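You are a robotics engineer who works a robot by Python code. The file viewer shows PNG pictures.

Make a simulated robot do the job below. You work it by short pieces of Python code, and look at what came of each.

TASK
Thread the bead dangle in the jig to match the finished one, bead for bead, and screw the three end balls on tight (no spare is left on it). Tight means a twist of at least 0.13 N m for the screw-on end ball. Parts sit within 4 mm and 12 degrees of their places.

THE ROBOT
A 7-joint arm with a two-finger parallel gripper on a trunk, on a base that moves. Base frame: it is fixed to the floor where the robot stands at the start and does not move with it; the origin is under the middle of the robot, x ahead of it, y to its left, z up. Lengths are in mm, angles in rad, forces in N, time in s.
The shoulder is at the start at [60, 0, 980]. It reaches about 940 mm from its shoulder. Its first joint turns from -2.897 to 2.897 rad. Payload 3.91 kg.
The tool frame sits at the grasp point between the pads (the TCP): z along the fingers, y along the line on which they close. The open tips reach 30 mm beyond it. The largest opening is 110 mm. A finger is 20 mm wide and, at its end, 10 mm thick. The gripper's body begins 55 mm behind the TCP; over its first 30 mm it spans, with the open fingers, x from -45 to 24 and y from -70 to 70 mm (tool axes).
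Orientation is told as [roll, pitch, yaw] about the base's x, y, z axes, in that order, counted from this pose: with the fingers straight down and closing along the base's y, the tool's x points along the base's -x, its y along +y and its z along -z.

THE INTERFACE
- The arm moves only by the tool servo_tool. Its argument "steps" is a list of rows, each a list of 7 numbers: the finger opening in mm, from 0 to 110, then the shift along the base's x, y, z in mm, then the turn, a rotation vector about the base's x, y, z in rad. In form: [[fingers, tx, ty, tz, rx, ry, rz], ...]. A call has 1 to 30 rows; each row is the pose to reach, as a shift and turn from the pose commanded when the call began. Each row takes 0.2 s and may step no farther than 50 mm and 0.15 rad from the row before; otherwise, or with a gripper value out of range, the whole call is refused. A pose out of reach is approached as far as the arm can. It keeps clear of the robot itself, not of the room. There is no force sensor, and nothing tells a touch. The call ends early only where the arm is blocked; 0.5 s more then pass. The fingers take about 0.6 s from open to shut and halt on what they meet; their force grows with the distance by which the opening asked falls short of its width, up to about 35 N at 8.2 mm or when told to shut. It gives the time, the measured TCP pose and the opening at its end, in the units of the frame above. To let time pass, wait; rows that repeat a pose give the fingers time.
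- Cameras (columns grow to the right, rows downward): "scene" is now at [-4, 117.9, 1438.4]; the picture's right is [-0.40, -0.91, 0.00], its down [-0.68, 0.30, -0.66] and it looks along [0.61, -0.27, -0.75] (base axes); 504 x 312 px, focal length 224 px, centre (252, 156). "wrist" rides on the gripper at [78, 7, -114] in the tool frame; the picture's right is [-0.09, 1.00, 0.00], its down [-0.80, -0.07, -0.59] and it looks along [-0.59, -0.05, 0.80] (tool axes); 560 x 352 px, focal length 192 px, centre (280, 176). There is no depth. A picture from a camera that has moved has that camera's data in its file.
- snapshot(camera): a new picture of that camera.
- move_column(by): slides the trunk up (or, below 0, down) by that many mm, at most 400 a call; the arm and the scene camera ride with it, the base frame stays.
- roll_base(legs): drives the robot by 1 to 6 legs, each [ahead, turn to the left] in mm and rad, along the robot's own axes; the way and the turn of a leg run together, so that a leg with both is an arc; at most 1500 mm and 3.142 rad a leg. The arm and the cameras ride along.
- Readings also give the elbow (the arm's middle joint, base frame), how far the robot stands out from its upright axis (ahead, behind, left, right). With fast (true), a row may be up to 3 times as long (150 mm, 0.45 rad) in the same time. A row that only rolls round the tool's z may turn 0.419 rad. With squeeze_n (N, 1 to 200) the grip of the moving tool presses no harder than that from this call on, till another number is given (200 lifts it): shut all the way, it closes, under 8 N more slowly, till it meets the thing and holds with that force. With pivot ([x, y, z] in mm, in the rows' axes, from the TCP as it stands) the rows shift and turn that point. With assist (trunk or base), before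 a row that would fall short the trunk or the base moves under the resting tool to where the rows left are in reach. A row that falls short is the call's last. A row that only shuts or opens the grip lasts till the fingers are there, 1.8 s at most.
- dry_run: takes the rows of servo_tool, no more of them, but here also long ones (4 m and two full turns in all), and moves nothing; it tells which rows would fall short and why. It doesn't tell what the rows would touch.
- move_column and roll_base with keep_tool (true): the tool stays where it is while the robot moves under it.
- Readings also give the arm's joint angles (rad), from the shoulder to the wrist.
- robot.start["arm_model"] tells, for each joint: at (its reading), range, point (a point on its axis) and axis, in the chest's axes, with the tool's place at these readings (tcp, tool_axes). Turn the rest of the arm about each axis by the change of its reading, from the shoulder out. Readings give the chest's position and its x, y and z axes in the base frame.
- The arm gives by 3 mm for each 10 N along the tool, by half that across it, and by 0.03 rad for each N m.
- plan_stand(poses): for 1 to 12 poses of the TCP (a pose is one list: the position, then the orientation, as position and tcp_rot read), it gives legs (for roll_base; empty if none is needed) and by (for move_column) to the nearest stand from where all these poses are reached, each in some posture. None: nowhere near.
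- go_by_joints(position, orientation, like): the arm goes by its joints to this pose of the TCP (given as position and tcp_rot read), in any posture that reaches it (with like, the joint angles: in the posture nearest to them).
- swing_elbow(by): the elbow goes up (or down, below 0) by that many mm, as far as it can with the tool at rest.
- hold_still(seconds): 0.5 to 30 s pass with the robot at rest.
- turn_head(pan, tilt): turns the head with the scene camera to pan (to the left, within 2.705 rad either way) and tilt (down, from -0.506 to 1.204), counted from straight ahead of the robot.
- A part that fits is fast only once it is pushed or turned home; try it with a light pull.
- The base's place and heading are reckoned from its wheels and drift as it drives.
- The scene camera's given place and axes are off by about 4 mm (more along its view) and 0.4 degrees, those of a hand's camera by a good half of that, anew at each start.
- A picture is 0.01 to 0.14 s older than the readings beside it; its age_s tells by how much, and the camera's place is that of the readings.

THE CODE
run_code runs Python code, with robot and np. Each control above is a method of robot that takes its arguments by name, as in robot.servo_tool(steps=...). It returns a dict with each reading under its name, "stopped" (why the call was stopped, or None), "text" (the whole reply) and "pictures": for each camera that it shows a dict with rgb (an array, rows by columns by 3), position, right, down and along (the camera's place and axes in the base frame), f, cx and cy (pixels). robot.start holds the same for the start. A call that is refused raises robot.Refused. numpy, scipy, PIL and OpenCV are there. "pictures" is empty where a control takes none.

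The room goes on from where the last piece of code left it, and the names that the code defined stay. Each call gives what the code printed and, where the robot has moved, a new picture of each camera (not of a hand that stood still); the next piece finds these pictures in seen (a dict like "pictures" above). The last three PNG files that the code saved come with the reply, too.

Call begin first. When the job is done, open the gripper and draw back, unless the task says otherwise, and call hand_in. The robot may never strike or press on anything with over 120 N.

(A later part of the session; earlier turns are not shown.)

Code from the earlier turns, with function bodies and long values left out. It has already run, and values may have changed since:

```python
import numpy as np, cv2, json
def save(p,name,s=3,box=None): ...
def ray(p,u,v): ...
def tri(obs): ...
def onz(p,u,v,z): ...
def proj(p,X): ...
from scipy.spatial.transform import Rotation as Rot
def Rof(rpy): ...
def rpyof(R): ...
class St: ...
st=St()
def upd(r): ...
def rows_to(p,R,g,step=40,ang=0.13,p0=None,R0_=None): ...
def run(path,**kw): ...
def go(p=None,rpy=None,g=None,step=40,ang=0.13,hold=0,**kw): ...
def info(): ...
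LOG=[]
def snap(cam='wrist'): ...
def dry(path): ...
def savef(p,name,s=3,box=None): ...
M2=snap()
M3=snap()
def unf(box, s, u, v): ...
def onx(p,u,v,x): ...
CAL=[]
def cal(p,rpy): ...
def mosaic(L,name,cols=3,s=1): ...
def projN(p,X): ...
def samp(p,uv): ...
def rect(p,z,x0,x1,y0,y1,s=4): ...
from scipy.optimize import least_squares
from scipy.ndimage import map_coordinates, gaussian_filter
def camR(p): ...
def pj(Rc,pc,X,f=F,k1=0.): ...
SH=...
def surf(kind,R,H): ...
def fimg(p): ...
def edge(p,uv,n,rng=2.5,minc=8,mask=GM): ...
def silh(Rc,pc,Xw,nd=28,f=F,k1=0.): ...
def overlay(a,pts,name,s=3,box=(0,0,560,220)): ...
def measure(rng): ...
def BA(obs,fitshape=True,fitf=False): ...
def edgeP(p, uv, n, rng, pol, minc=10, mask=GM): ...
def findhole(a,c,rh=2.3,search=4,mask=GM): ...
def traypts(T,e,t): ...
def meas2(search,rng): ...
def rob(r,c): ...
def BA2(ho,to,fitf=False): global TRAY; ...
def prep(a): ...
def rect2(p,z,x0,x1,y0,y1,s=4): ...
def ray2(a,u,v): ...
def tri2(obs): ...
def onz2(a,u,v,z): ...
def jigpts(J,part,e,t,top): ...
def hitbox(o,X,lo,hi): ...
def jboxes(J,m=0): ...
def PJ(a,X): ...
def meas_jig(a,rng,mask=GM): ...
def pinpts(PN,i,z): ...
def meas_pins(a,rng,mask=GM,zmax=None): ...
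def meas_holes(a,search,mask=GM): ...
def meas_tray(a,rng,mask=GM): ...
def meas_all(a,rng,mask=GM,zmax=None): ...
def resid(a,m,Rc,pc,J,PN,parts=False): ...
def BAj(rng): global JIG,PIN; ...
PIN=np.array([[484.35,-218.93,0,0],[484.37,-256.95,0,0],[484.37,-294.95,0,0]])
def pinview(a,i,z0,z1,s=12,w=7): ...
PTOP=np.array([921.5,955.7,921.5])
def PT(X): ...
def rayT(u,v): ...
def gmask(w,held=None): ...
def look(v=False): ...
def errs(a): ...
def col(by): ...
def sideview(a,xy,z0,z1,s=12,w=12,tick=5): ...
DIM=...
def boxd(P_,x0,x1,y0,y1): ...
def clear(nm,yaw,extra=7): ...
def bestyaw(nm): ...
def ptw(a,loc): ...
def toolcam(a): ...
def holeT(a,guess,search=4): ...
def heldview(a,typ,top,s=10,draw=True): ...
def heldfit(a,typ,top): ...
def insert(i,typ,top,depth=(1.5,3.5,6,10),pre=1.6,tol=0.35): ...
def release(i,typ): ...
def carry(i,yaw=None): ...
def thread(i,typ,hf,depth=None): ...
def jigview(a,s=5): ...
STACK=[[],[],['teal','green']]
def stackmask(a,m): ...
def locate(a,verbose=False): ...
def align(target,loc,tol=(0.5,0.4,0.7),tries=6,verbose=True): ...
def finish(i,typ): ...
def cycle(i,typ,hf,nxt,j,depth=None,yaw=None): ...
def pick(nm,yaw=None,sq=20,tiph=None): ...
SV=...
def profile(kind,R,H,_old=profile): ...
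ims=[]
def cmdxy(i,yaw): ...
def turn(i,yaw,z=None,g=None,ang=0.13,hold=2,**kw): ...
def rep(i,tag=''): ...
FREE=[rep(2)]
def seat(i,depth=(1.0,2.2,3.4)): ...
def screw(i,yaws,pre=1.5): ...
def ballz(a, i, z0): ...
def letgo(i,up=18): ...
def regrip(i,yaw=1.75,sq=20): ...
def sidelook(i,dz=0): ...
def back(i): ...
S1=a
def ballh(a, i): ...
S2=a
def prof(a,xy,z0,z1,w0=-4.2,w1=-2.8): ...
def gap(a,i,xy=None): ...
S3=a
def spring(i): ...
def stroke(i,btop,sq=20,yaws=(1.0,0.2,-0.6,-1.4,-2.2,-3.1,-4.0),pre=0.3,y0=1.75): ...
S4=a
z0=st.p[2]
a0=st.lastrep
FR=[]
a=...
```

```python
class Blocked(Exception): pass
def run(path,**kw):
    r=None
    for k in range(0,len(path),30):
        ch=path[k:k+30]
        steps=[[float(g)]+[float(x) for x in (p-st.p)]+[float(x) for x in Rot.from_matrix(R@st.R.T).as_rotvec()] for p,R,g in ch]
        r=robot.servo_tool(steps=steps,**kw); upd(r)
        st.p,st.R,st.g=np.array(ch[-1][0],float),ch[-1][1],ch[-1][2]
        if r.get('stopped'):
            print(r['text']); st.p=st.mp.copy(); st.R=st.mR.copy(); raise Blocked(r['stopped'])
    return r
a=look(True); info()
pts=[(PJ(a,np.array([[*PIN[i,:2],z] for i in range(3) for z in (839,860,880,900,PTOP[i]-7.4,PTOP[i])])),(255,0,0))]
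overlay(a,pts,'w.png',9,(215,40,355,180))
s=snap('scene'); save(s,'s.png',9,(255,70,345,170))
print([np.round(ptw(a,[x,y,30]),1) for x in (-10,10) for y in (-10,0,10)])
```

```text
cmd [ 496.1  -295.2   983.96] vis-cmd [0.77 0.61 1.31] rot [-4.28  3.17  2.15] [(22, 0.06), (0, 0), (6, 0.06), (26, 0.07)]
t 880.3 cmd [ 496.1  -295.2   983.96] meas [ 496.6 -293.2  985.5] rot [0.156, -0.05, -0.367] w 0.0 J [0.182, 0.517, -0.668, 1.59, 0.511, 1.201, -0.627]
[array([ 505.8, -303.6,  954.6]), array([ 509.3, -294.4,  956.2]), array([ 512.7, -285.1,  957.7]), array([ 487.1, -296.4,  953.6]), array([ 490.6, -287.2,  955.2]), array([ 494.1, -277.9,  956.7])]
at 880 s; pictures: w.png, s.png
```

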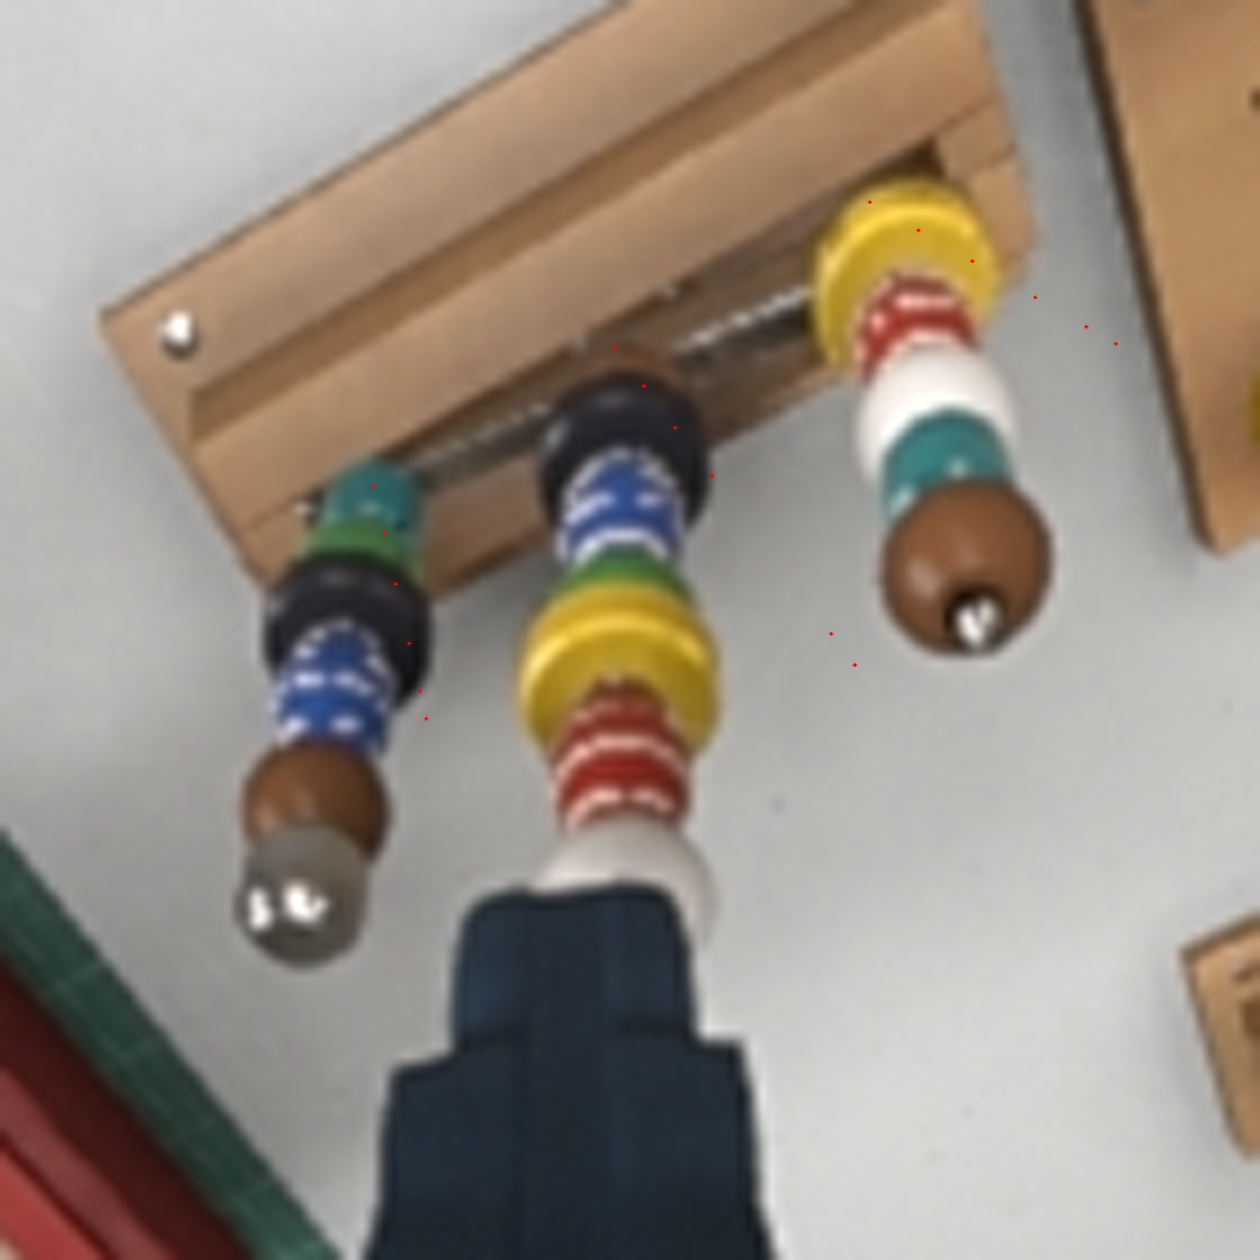

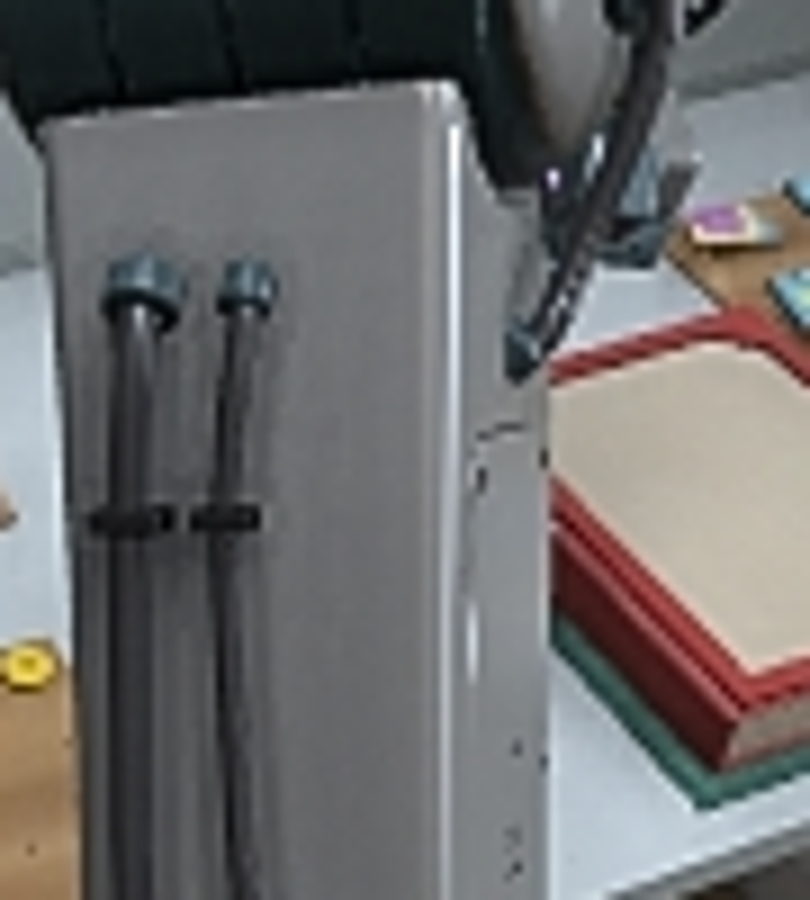

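```python
C0=np.array([484.37,-256.95,839.])
def stackz(i):
    z=839.3; out=[]
    for t in STACK[i]: out.append((t,z)); z+=DIM[t][1]
    return out
def dz_(i,k): t,z=stackz(i)[k]; return np.r_[PIN[i,:2],z+DIM[t][1]/2]
P3=np.array([[*PIN[2,:2],922.6],dz_(2,4),dz_(2,2),dz_(0,4),[*PIN[0,:2],920],dz_(0,2),dz_(0,0),dz_(1,4),dz_(1,1),dz_(1,6)])
P2=np.array([(302,903),(317,813),(347,628),(967,567),(977,622),(935,425),(907,280),(620,678),(626,455),(622,905)])/9+[215,40]
def dT(x,X): return Rot.from_rotvec(x[:3]).apply(X-C0)+C0+x[3:]
s=least_squares(lambda x:(PJ(a,dT(x,P3))-P2).ravel(),np.zeros(6)); xd=s.x; print(np.degrees(xd[:3]),xd[3:],s.fun)
BALLS={2:929.6}
def parts():
    out=[]
    for i in range(3):
        for t,z in stackz(i): out.append(surf(SH[t][0],DIM[t][0]/2,DIM[t][1])+np.r_[PIN[i,:2],z])
        if i in BALLS: out.append(surf('cap',7,13.2)+np.r_[PIN[i,:2],BALLS[i]-13.2])
    return out
def dfit(views,x,rngs=(2,1.5,1.2)):
    Ps=parts()
    for rng in rngs:
        ob=[]
        for a in views:
            hulls=[cv2.convexHull(PJ(a,dT(x,L[::3])).astype(np.float32)) for L in Ps]; dep=[np.linalg.norm(dT(x,L.mean(0))-a['pc']) for L in Ps]; gm=gmask(a['w'])
            for j,L in enumerate(Ps):
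                k,uv,n=silh(a['Rc'],a['pc'],dT(x,L),32)
                vis=np.array([not any(dep[m]<dep[j] and cv2.pointPolygonTest(hulls[m],(float(u),float(v)),True)>-1.5 for m in range(len(Ps)) if m!=j) for u,v in uv])
                q,ok,g=edge(a,uv,n,rng,14,gm); ok&=vis; ob.append((a,L[k][ok],q[ok],n[ok]))
        s=least_squares(lambda x:np.concatenate([rob(((PJ(a,dT(x,L))-q)*n).sum(1),.4) for a,L,q,n in ob if len(L)]),x); x=s.x
    return x,np.median(abs(s.fun)),len(s.fun)
def dshow(a,x,name,box=(215,40,355,180),s=9):
    pts=[(silh(a['Rc'],a['pc'],dT(x,L),20)[1],(255,0,255)) for L in parts()]+[(PJ(a,dT(x,np.array([[484.37+dx,y,839] for dx in (-3,3) for y in np.linspace(-304,-210,20)]))),(0,255,255)),(PJ(a,np.array([[484.37+dx,y,839] for dx in (-3,3) for y in np.linspace(-304,-210,20)])),(255,0,0)),(PJ(a,dT(x,np.c_[PIN[:,:2],PTOP])),(0,255,0))]
    return overlay(a,pts,name,s,box)
xd,m,n=dfit([a],xd); print(np.degrees(xd[:3]),xd[3:],m,n)
print('M tip',dT(xd,np.r_[PIN[1,:2],PTOP[1]]),'in tool',a['VR'].T@(dT(xd,np.r_[PIN[1,:2],PTOP[1]])-a['Vp']))
print('bar ends top',dT(xd,np.array([[484.37,-304,839],[484.37,-210,839]])))
dshow(a,xd,'w.png'); A_T=a
```

```text
[14.66  7.22 -0.04] [ 1.55 -1.95 11.69] [ 0.01 -0.43  0.15 -0.61  0.3   0.38 -0.08 -0.94  0.64  1.32  0.1  -0.54 -0.27 -0.32 -0.01  0.62 -0.48  0.76 -0.42 -0.24]
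[14.56  7.27 -0.68] [ 2.51 -2.3  11.18] 0.18180675439764798 310
M tip [ 501.32 -288.59  962.2 ] in tool [-0.83  3.51 23.98]
bar ends top [[ 485.57 -304.79  838.42]
 [ 488.18 -213.81  861.91]]
at 880 s; pictures: w.png
```

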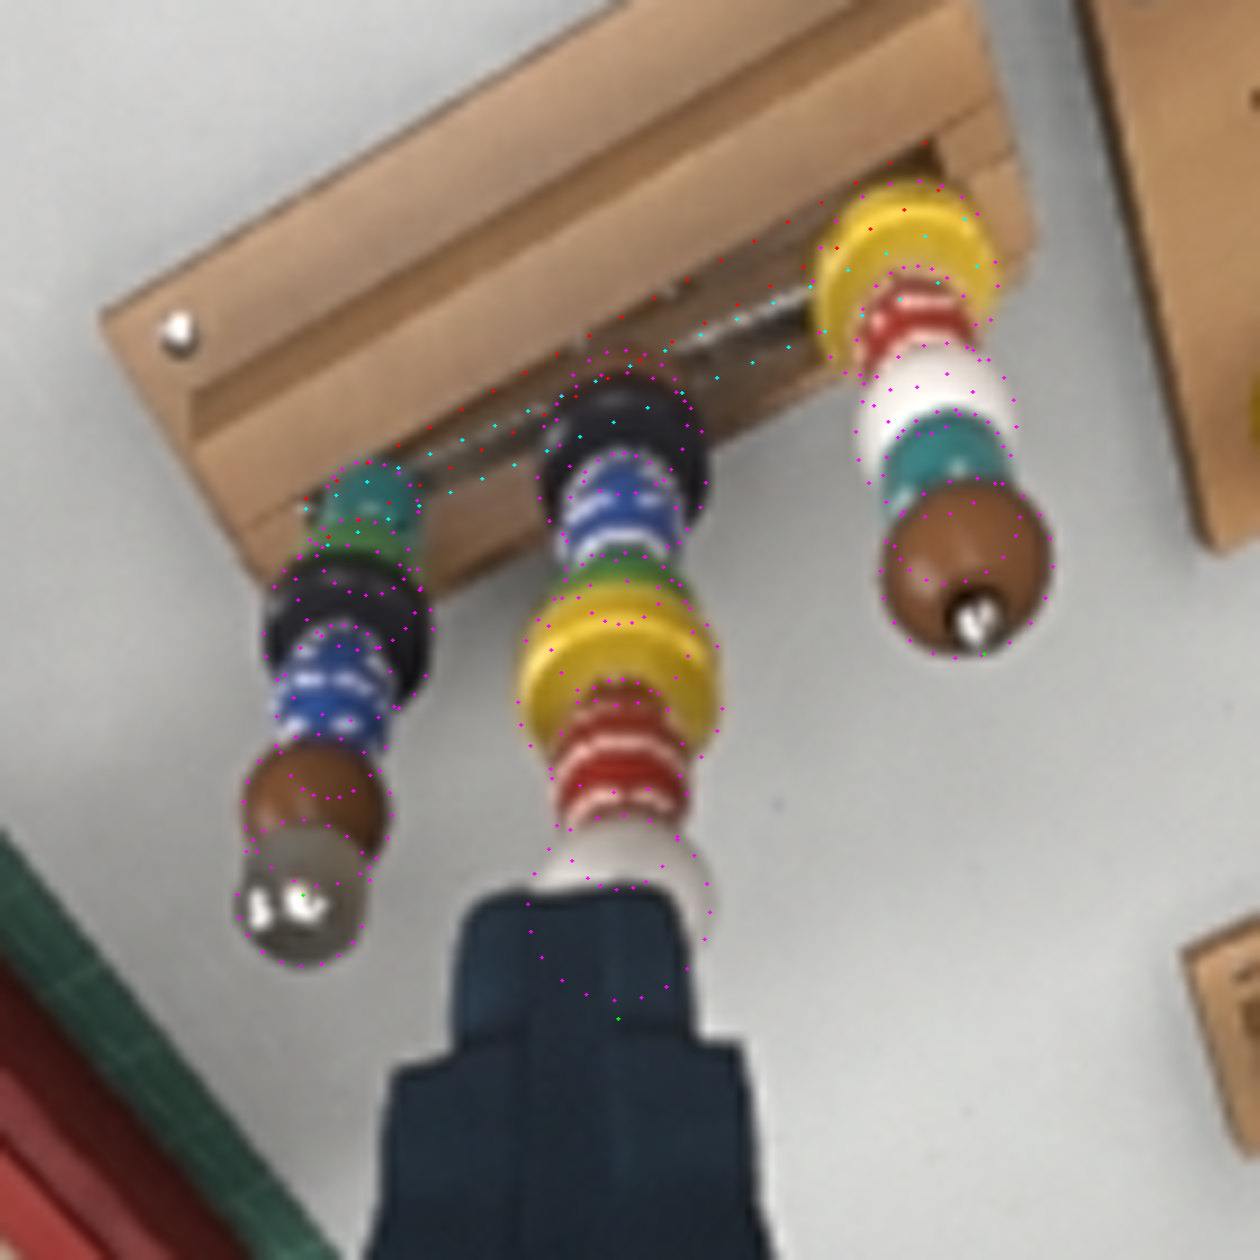

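```python
def planeview(a,x,dx,y0,y1,z0,z1,s=10):
    zs=np.arange(z1,z0,-1/s); ys=np.arange(y1,y0,-1/s)
    X=np.stack([np.full((len(zs),len(ys)),484.37+dx),*np.meshgrid(ys,zs)],-1)
    im=samp(a,PJ(a,dT(x,X)))
    for z in range(int(z0),int(z1),5):
        y=int((z1-z)*s); cv2.line(im,(0,y),(12,y),(255,0,0),1); cv2.putText(im,str(z),(12,y+4),0,0.4,(255,0,0),1)
    return im
im=planeview(a,xd,-3,-315,-200,800,850,11); im=np.clip((im/255.)**0.6*300-30,0,255).astype(np.uint8); save(im,'m.png',1)
im=a['rgb'][48:108,240:330]; im=np.clip((im/255.)**0.6*300-30,0,255).astype(np.uint8); save(im,'m2.png',15)
ims=[rect2(x,839,470,500,-315,-200,10) for x in (CAL[1],CAL[8])]; mosaic(ims,'m3.png',1)
```

```text
Traceback (most recent call last):
  File "code62", line 9, in <module>
    im=planeview(a,xd,-3,-315,-200,800,850,11); im=np.clip((im/255.)**0.6*300-30,0,255).astype(np.uint8); save(im,'m.png',1)
  File "code62", line 5, in planeview
    im=samp(a,PJ(a,dT(x,X)))
                   ~~^^^^^
  File "code61", line 10, in dT
    def dT(x,X): return Rot.from_rotvec(x[:3]).apply(X-C0)+C0+x[3:]
                        ~~~~~~~~~~~~~~~~~~~~~~~~~~~~^^^^^^
ValueError: Expected input of shape (3,) or (P, 3), got (550, 1265, 3).
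at 880 s; pictures: none, as the robot has not moved
```

```python
def dT(x,X): return (X-C0)@Rot.from_rotvec(x[:3]).as_matrix().T+C0+x[3:]
im=planeview(a,xd,-3,-315,-200,800,850,11); im=np.clip((im/255.)**0.6*300-30,0,255).astype(np.uint8); save(im,'m.png',1)
im=a['rgb'][48:108,240:330]; im=np.clip((im/255.)**0.6*300-30,0,255).astype(np.uint8); save(im,'m2.png',15)
ims=[rect2(x,839,470,500,-315,-200,10) for x in (CAL[1],CAL[8])]; mosaic(ims,'m3.png',1)
```

```text
at 880 s; pictures: m.png, m2.png, m3.png
```

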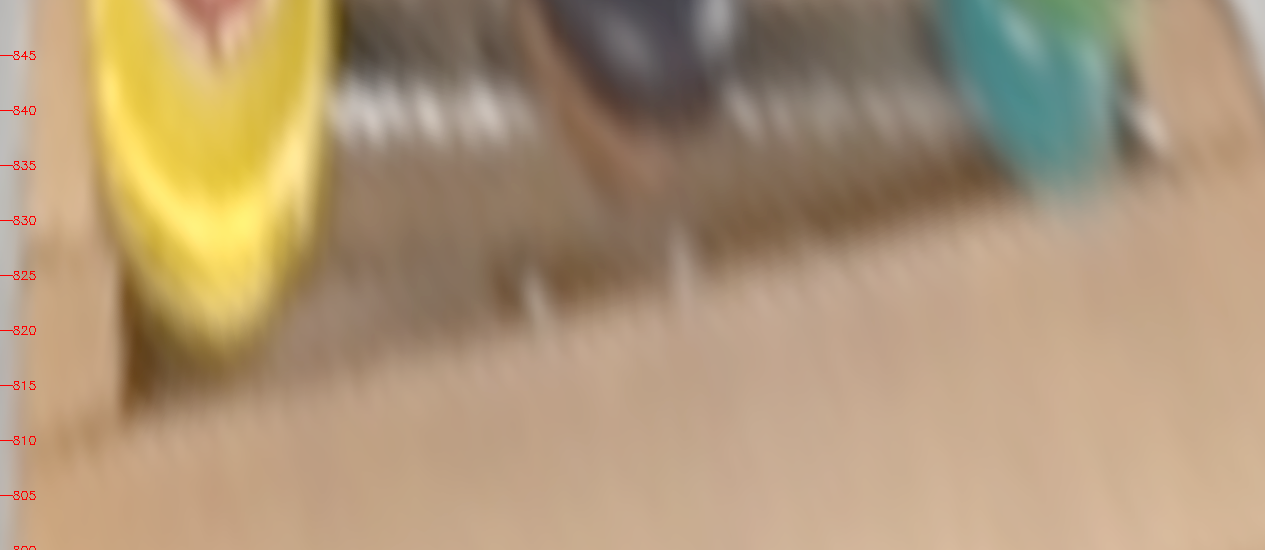

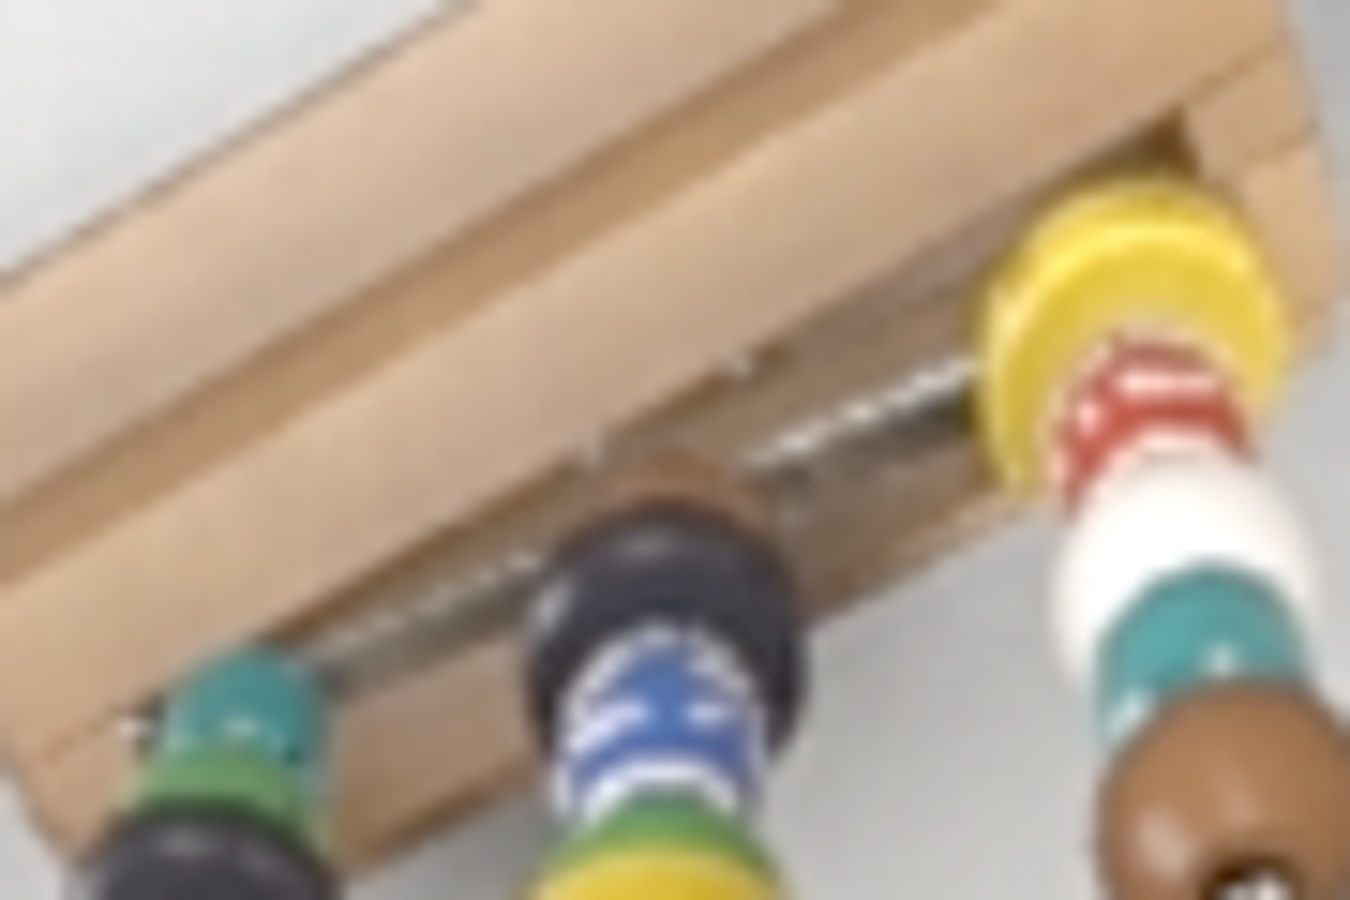

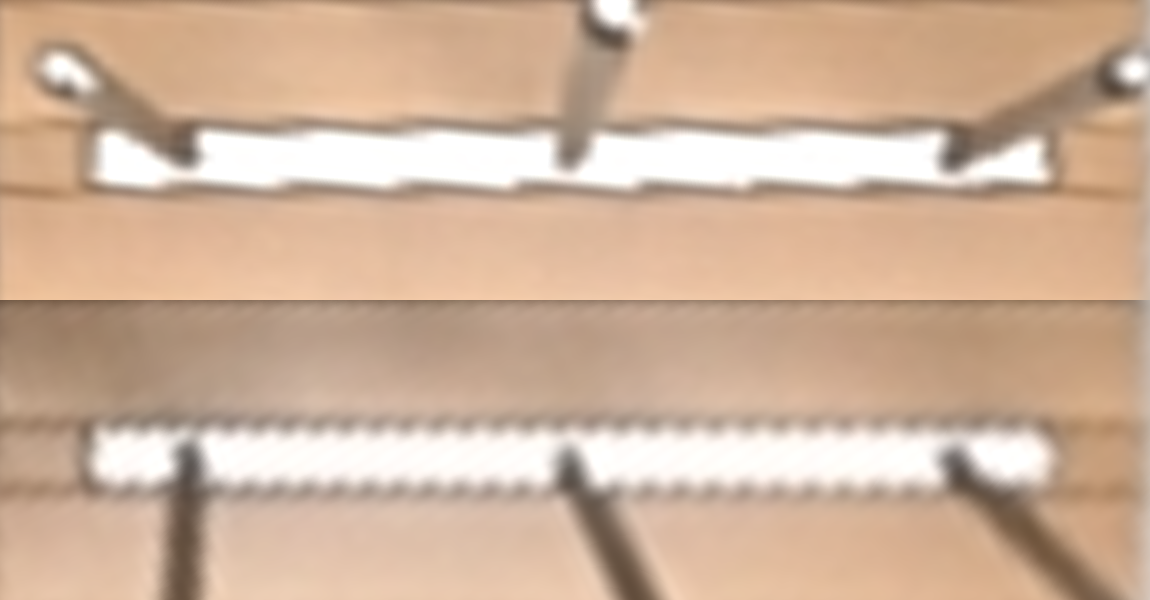

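```python
MT=np.r_[PIN[1,:2],PTOP[1]]; Pr=np.array([484.37,-304,835.])
def tipfor(al,be): return Rot.from_rotvec(np.radians([al,be,0])).apply(MT-Pr)+Pr
tip0=dT(xd,MT); res0=tip0-tipfor(14.56,7.27); tl=A_T['VR'].T@(tip0-A_T['Vp']); print(res0,tl)
rpy0=rpyof(st.R); cb=st.p-A_T['Vp']; xcur=xd.copy(); GV=[]
def guide(al,be):
    global xcur
    f=al/14.56; fb=be/7.27; tgt=tipfor(al,be)+res0*[fb,f,f]
    R=Rof([rpy0[0]*f,rpy0[1]*fb,rpy0[2]])
    go(tgt-R@tl+cb,R,step=1.5,ang=0.012,hold=2)
    a=look(); GV.append(a)
    # initial guess: predicted pose hung from the finger
    best=None
    xg=np.r_[np.radians([al,be,0]),0,0,0]; xg[3:]=ptw(a,tl)-dT(xg,MT)
    for x0 in (xg,xcur):
        x,m,n=dfit([a],x0,(3,2,1.3))
        if best is None or n/(m+.2)>best[2]/(best[1]+.2): best=(x,m,n)
    x,m,n=best; xcur=x; a['xd']=x; tn=a['VR'].T@(dT(x,MT)-a['Vp'])
    print((al,be),'pose',np.degrees(x[:3]),x[3:],'fit',round(m,2),n,'tip in tool',tn,'arm defl',a['Vp']-st.p,'w',st.w)
    return abs(np.degrees(x[0])-al)<2.5 and abs(np.degrees(x[1])-be)<2.5 and np.linalg.norm(a['Vp']-st.p)<3.5
for al,be in ((14.2,5.5),(13.6,3.5),(12.8,1.5)):
    if not guide(al,be): print('off'); break
dshow(GV[-1],xcur,'w.png',s=8);
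```

```text
[ 1.08  0.13 -0.46] [-0.83  3.51 23.98]
(14.2, 5.5) pose [14.55  6.35 -0.61] [ 2.41 -2.2  11.17] fit 0.2 320 tip in tool [-0.62  3.46 24.21] arm defl [2.89 0.22 1.47] w 0.0
(13.6, 3.5) pose [14.13  4.6  -0.4 ] [ 1.94 -2.06 10.51] fit 0.19 313 tip in tool [-0.39  3.49 24.1 ] arm defl [ 3.78 -0.24  1.06] w 0.0
off
at 883 s; pictures: scene, wrist, w.png
```

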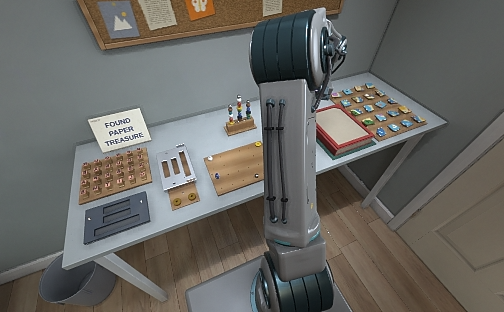

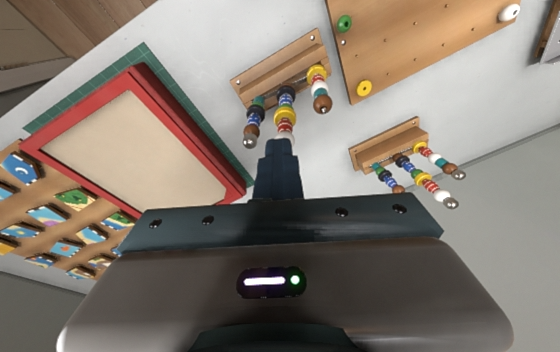

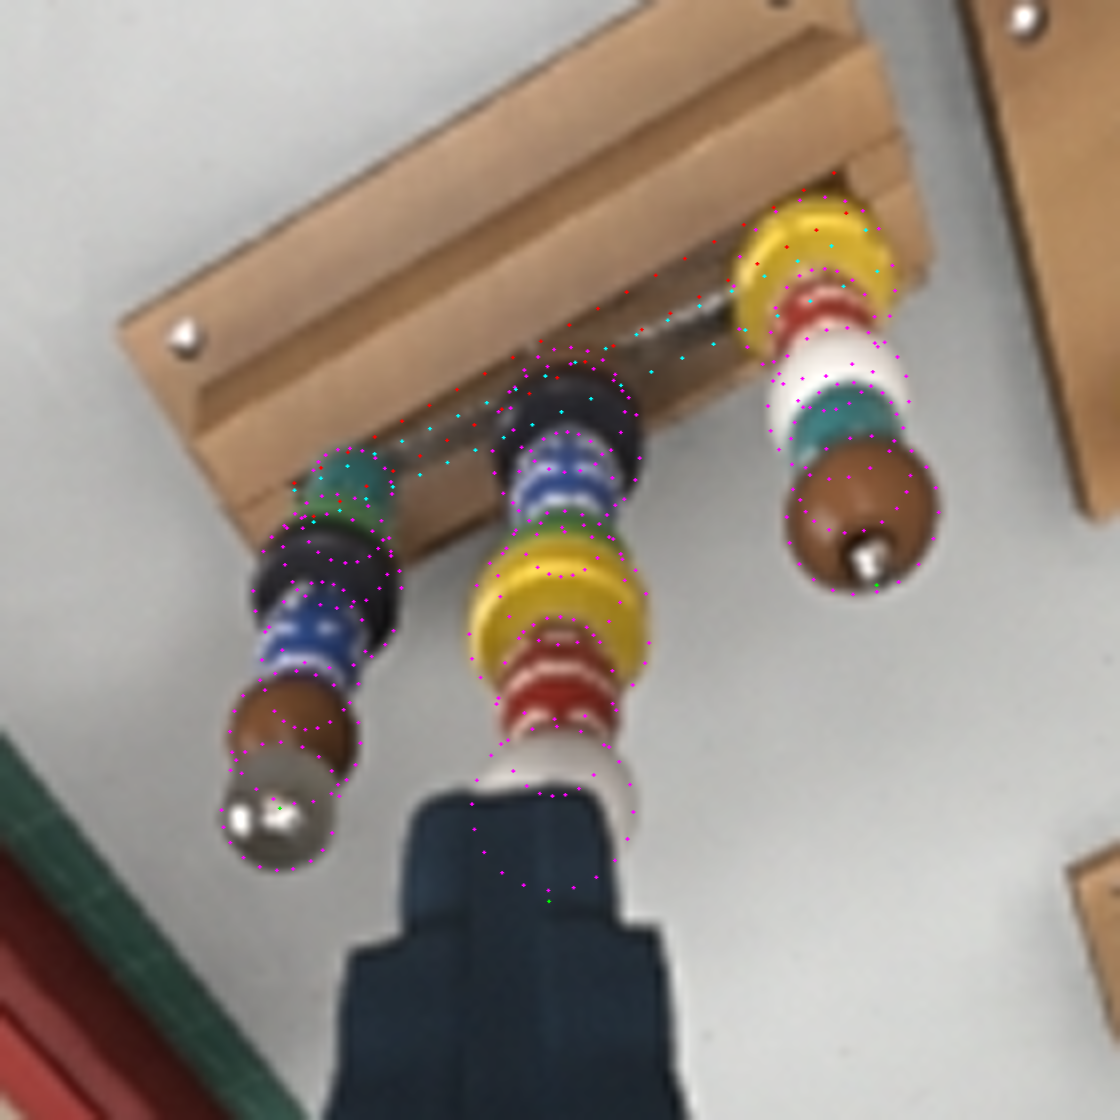

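```python
def guide(al,be,lim=5,dzx=0):
    global xcur
    f=al/14.56; fb=be/7.27; tgt=tipfor(al,be)+res0*[fb,f,f]+[0,0,dzx]
    R=Rof([rpy0[0]*f,rpy0[1]*fb,rpy0[2]])
    go(tgt-R@tl+cb,R,step=1.5,ang=0.012,hold=2)
    return dcheck(al,be,lim)
def dcheck(al=None,be=None,lim=5):
    global xcur
    a=look(); GV.append(a); best=None; c=[xcur]
    if al is not None:
        xg=np.r_[np.radians([al,be,0]),0,0,0]; xg[3:]=ptw(a,tl)-dT(xg,MT); c.append(xg)
    for x0 in c:
        x,m,n=dfit([a],x0,(3,2,1.3))
        if best is None or n/(m+.2)>best[2]/(best[1]+.2): best=(x,m,n)
    x,m,n=best; xcur=x; a['xd']=x; tn=a['VR'].T@(dT(x,MT)-a['Vp']); a['tn']=tn
    print((al,be),'pose',np.degrees(x[:3]),x[3:],'fit',round(m,2),n,'tip in tool',tn,'defl',a['Vp']-st.p,np.round(Rot.from_matrix(a['VR']@st.R.T).as_rotvec()*1000),'w',st.w)
    return al is None or (abs(np.degrees(x[0])-al)<2.5 and abs(np.degrees(x[1])-be)<2.5 and np.linalg.norm(a['Vp']-st.p)<lim)
upd(robot.hold_still(seconds=1.5)); dcheck()
for al,be in ((12.6,2.6),(11.4,1.7),(10,0.8)):
    if not guide(al,be): print('off'); break
dshow(GV[-1],xcur,'w.png',s=8);
```

```text
(None, None) pose [14.28  4.31 -0.33] [ 1.97 -2.23 10.62] fit 0.18 313 tip in tool [-0.47  3.46 24.31] defl [ 3.25 -0.73  1.35] [ -9. -10.  -4.] w 0.0
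(12.6, 2.6) pose [12.85  3.51 -0.39] [ 1.71 -1.99  9.55] fit 0.17 311 tip in tool [-0.26  3.62 24.41] defl [ 3.54 -0.14  1.32] [ -8. -13.  -4.] w 0.0
(11.4, 1.7) pose [11.72  2.62 -0.24] [ 1.4  -1.75  8.87] fit 0.16 303 tip in tool [-0.18  3.51 24.31] defl [ 3.71 -0.16  1.48] [-11. -15.  -1.] w 0.0
(10, 0.8) pose [10.08  1.78 -0.2 ] [ 1.23 -1.49  7.91] fit 0.16 295 tip in tool [ 0.13  3.45 24.34] defl [4.29 0.34 1.78] [-16. -14.   0.] w 0.0
at 888 s; pictures: scene, wrist, w.png
```

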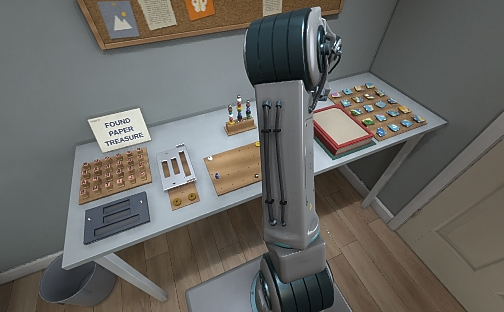

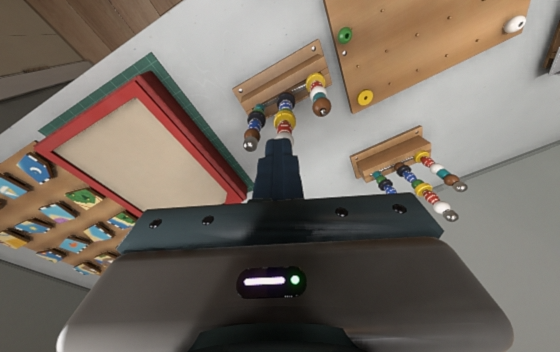

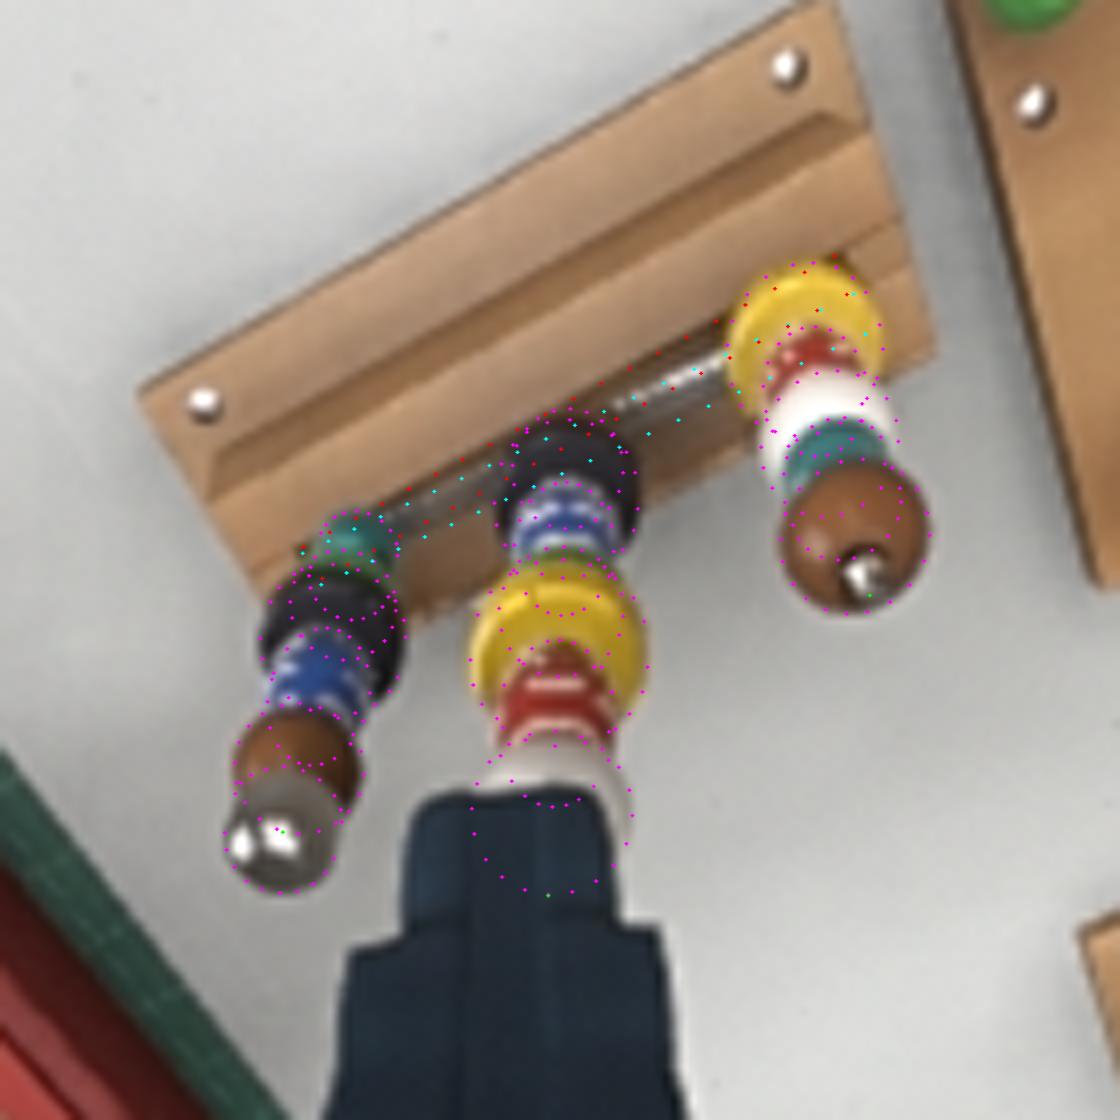

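```python
a=GV[-1]; x1=xcur.copy(); Rd=Rot.from_rotvec(x1[:3]).as_matrix()
Rrel=Rd.T@a['VR']; prel=Rd.T@(a['Vp']-C0-x1[3:])+C0
cb=np.array([-0.6,0.3,-0.6])
def xtarget(al,be,dx=0.):
    x=np.r_[np.radians([al,be,0]),0,0,0]; x[3:]=Pr-dT(x,Pr)+[dx,0,0]; return x
print('pivot now',dT(x1,Pr)-Pr)
def rigid(al,be,dx=0.,dz=0.,lim=3.5):
    x=xtarget(al,be,dx); R=Rot.from_rotvec(x[:3]).as_matrix()@Rrel
    go(dT(x,prel)+cb+[0,0,dz],R,step=1.5,ang=0.012,hold=2); return dcheck(al,be,lim)
for al,be,dx in ((9.5,1.0,.8),(8,0.3,.5),(6.7,0,.3),(5.4,0,.2),(4.1,0,0)):
    if not rigid(al,be,dx): print('off'); break
dshow(GV[-1],xcur,'w.png',s=8);
```

```text
pivot now [ 0.81 -0.06 -0.26]
(9.5, 1.0) pose [ 9.2   1.77 -0.24] [ 1.29 -1.59  7.  ] fit 0.16 301 tip in tool [-0.03  3.43 24.51] defl [2.31 0.31 0.15] [-10.  -1.   0.] w 0.0
(8, 0.3) pose [ 8.01  1.8  -0.18] [ 1.24 -1.47  5.55] fit 0.18 306 tip in tool [-0.23  3.51 24.74] defl [ 3.7  -0.51 -0.04] [-8. -8. -4.] w 0.0
off
at 890 s; pictures: scene, wrist, w.png
```

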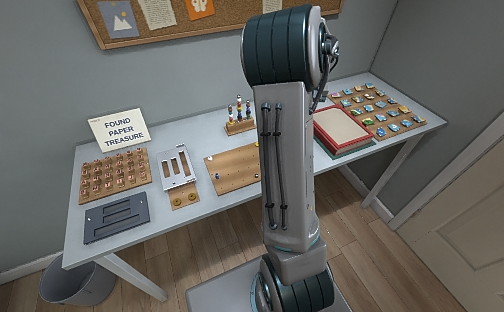

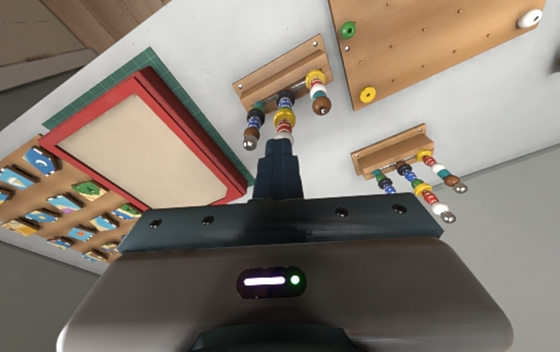

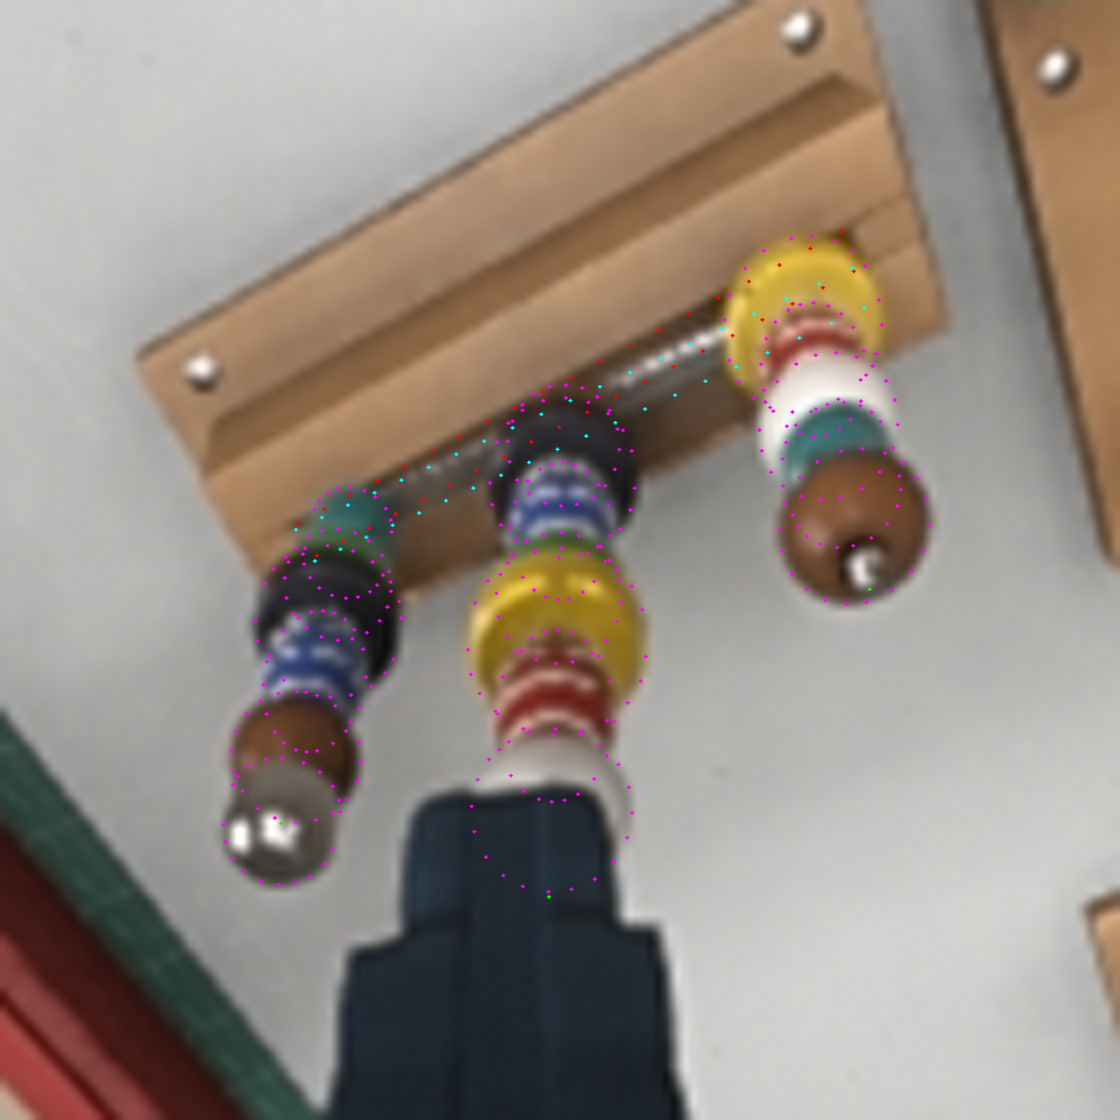

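```python
BALLS={}
for b in (FREE[2],FREE[3],FREE[4],LOG[SV['id']-1],SV):
    x,m,n=dfit([b],np.zeros(6),(2,1.5,1.3)); print(np.degrees(x[:3]),x[3:],m,n)
BALLS={2:929.6}
ids=[l for l in LOG[S4['id']+1:A_T['id']]]
for b in ids:
    best=None
    for al in (0,3,6,10,14):
      for be in (0,5):
        x,m,n=dfit([b],xtarget(al,be),(3,2,1.3))
        if best is None or n/(m+.2)>best[2]/(best[1]+.2): best=(x,m,n)
    x,m,n=best; print(b['id'],'w',b['w'],b['Vp'],np.degrees(x[:3]),x[3:],round(m,2),n,'tip in tool',b['VR'].T@(dT(x,MT)-b['Vp']))
```

```text
[-0.05  0.26 -0.18] [-0.62 -0.34  1.49] 0.21337590527057215 270
[-0.02  0.14 -0.27] [-0.26  0.62  0.68] 0.22325449645070455 272
[-0.11 -0.28 -0.34] [0.06 0.39 1.32] 0.2612401417479979 240
[-0.16 -0.4  -0.46] [0.31 0.19 0.01] 0.2240461979311471 241
[-0.22 -0.32 -0.22] [0.7  0.17 0.09] 0.2784992827618747 368
561 w 25.4 [ 487.59 -291.54  982.49] [ 8.12  4.46 -0.32] [ 1.8  -0.69  5.16] 0.17 289 tip in tool [-0.23 17.68 24.17]
562 w 20.5 [ 485.64 -293.14  983.85] [10.    2.92 -0.41] [ 1.69 -1.07  7.16] 0.17 278 tip in tool [ 0.17 14.76 23.81]
563 w 20.7 [ 484.85 -294.52  984.02] [10.83  2.73 -0.37] [ 1.48 -0.9   7.61] 0.15 277 tip in tool [-0.01 14.63 23.87]
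564 w 20.7 [ 482.91 -295.27  984.43] [11.13  1.92 -0.24] [ 1.27 -0.98  8.2 ] 0.15 277 tip in tool [ 0.01 14.63 23.82]
565 w 20.8 [ 483.63 -295.29  984.36] [10.94  2.14 -0.48] [ 1.47 -1.15  8.03] 0.17 277 tip in tool [ 0.14 14.78 23.89]
566 w 21.4 [ 483.41 -295.02  984.09] [10.77  2.16 -0.43] [ 1.37 -1.02  7.9 ] 0.15 278 tip in tool [ 0.13 14.95 23.75]
567 w 21.2 [ 484.05 -294.94  983.94] [10.66  2.56 -0.43] [ 1.34 -0.98  7.77] 0.18 272 tip in tool [ 0.04 15.11 23.77]
568 w 21.6 [ 484.66 -295.35  983.38] [10.63  2.78 -0.5 ] [ 1.68 -1.08  7.26] 0.18 283 tip in tool [ 0.06 15.38 23.86]
569 w 21.7 [ 484.15 -295.71  983.62] [10.63  2.7  -0.43] [ 1.59 -1.23  7.37] 0.17 284 tip in tool [-0.05 15.58 24.06]
570 w 22.0 [ 483.5  -294.12  982.8 ] [ 9.92  2.57 -0.41] [ 1.47 -0.86  6.51] 0.18 283 tip in tool [-0.11 15.78 23.94]
571 w 20.0 [ 483.05 -294.28  982.75] [10.26  1.76 -0.67] [ 1.7  -1.19  6.74] 0.17 274 tip in tool [ 0.32 14.64 23.6 ]
572 w 20.0 [ 482.98 -294.26  982.76] [10.25  1.98 -0.75] [ 1.72 -1.12  6.37] 0.16 270 tip in tool [-0.08 14.89 24.01]
573 w 14.2 [ 482.59 -294.56  984.15] [11.77  1.27 -0.33] [ 1.13 -1.39  8.99] 0.16 263 tip in tool [ 0.21 11.64 23.02]
574 w 9.4 [ 484.7  -296.56  985.78] [13.59  1.9  -0.3 ] [ 1.42 -1.58 10.14] 0.18 292 tip in tool [-0.05  9.22 24.34]
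575 w 0.5 [ 488.24 -294.32  986.04] [14.15  2.83 -0.55] [ 1.73 -1.91 11.05] 0.17 312 tip in tool [-0.    4.98 23.72]
576 w 3.5 [ 491.78 -294.39  985.25] [13.38  5.01 -0.61] [ 2.15 -1.91 10.34] 0.2 311 tip in tool [-0.3   6.65 23.89]
577 w 0.3 [ 494.11 -292.5   985.75] [13.21  6.02 -0.58] [ 2.02 -1.99 11.05] 0.18 314 tip in tool [-0.37  4.81 23.65]
578 w 2.7 [ 496.44 -293.82  984.64] [13.1   7.11 -1.  ] [ 2.84 -2.01 10.  ] 0.2 319 tip in tool [-0.28  6.05 24.08]
579 w 2.6 [ 496.12 -294.43  984.56] [13.47  7.25 -0.7 ] [ 2.63 -1.94 10.17] 0.2 320 tip in tool [-0.72  5.9  24.16]
580 w 0.0 [ 496.87 -294.59  985.28] [14.07  6.55 -1.03] [ 3.17 -2.32  9.72] 0.23 298 tip in tool [ 0.34  3.89 25.03]
at 890 s; pictures: none, as the robot has not moved
```

```python
for a in GV: print(a['Tp']-a['Vp'],np.round(Rot.from_matrix(a['TR']@a['VR'].T).as_rotvec()*1000,1))
print(st.p,st.mp,GV[-1]['Vp'])
go(st.p+[1.5,0,0],hold=2); dcheck(); print(GV[-1]['Vp'])
go(st.p+[1.5,0,0],hold=2); dcheck(); print(GV[-1]['Vp'])
```

```text
[ 0.36 -0.52 -0.11] [-0.2 -0.1 -0. ]
[-0.33  0.65  0.3 ] [ 0.7 -0.   0.6]
[-0.24  0.47  0.25] [ 0.4 -0.1  0.1]
[-0.18 -0.45 -0.1 ] [ 0.1  0.  -0.7]
[-0.2  -0.52  0.34] [ 0.2 -0.  -0.1]
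[-0.36 -0.2  -0.08] [-0.   0.2  0.4]
[-0.16 -0.81  0.04] [0.  0.  0.2]
[ 0.64 -0.14  0.06] [ 0.1 -0.3 -0.7]
[ 481.75 -278.35  984.44] [ 485.3 -278.9  984.3] [ 485.45 -278.87  984.4 ]
(None, None) pose [ 8.17  2.32 -0.2 ] [ 1.27 -1.4   5.72] fit 0.18 309 tip in tool [-0.27  3.46 24.64] defl [ 3.33 -0.76 -0.06] [-6. -6. -4.] w 0.0
[ 486.58 -279.11  984.38]
(None, None) pose [ 7.81  2.82 -0.12] [ 1.4  -1.59  5.75] fit 0.18 308 tip in tool [-0.2   3.55 24.46] defl [ 3.03 -0.28 -0.14] [-7. -6. -3.] w 0.0
[ 487.79 -278.63  984.3 ]
at 892 s; pictures: scene, wrist
```

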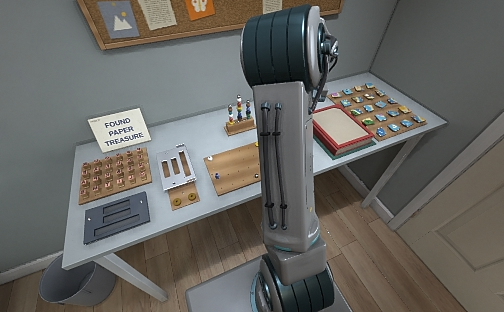

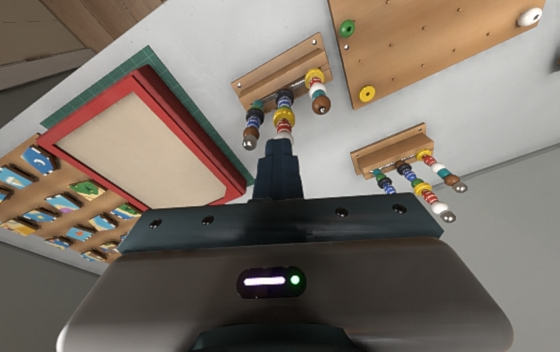

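```python
# re-sync my record of the commanded pose
st.p=st.p+[3.0,-0.4,0]; st.R=Rot.from_rotvec([-0.007,-0.006,-0.003]).as_matrix()@st.R
def setrel():
    global Rrel,prel
    a=GV[-1]; Rd=Rot.from_rotvec(xcur[:3]).as_matrix(); Rrel=Rd.T@a['VR']; prel=Rd.T@(a['Vp']-C0-xcur[3:])+C0
setrel(); cb=np.array([-0.2,0,-0.3])
for al,be,dx in ((7.5,1.2,.7),(7,0,.5),(5.8,0,.5),(4.6,0,.5),(3.4,0,.5),(2.2,0,.5),(1.1,0,.5),(0,0,.5)):
    if not rigid(al,be,dx,lim=2.5): print('off'); break
dshow(GV[-1],xcur,'w.png',s=8);
```

```text
(7.5, 1.2) pose [ 7.5   1.19 -0.03] [ 1.08 -1.46  5.6 ] fit 0.2 310 tip in tool [-0.09  3.46 24.53] defl [ 0.49 -0.45 -0.12] [-3. -2.  2.] w 0.0
(7, 0) pose [ 6.84 -0.32 -0.24] [ 0.87 -1.47  5.02] fit 0.19 305 tip in tool [-0.08  3.56 24.51] defl [-0.06 -0.34 -0.3 ] [ 0. -2. -3.] w 0.0
(5.8, 0) pose [ 5.54 -0.22 -0.21] [ 1.   -1.08  3.64] fit 0.21 305 tip in tool [-0.07  3.47 24.6 ] defl [ 0.34  0.21 -0.57] [-3. -1. -1.] w 0.0
(4.6, 0) pose [ 4.1   0.28 -0.07] [ 0.98 -1.09  2.22] fit 0.19 310 tip in tool [-0.34  3.57 24.84] defl [ 1.01  0.49 -0.81] [-3. -2.  1.] w 0.0
(3.4, 0) pose [ 2.99 -0.07 -0.07] [ 0.82 -1.2   1.88] fit 0.19 312 tip in tool [-0.17  3.66 24.7 ] defl [ 0.23 -0.11 -0.33] [-2. -4.  3.] w 0.0
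(2.2, 0) pose [ 1.33  0.21 -0.09] [ 0.99 -1.08  0.25] fit 0.2 308 tip in tool [-0.3   3.68 25.03] defl [ 0.88  0.9  -0.66] [-2. -1. -2.] w 0.0
(1.1, 0) pose [ 0.48  0.07 -0.01] [ 0.94 -1.22 -0.42] fit 0.21 308 tip in tool [-0.27  3.64 25.01] defl [ 0.57  0.19 -0.49] [-3. -2. -0.] w 0.0
(0, 0) pose [-0.05 -0.39 -0.04] [ 0.82 -1.22 -0.89] fit 0.22 307 tip in tool [-0.2   3.64 25.03] defl [-0.51 -1.06 -0.05] [-3. -5. -1.] w 0.0
at 900 s; pictures: scene, wrist, w.png
```

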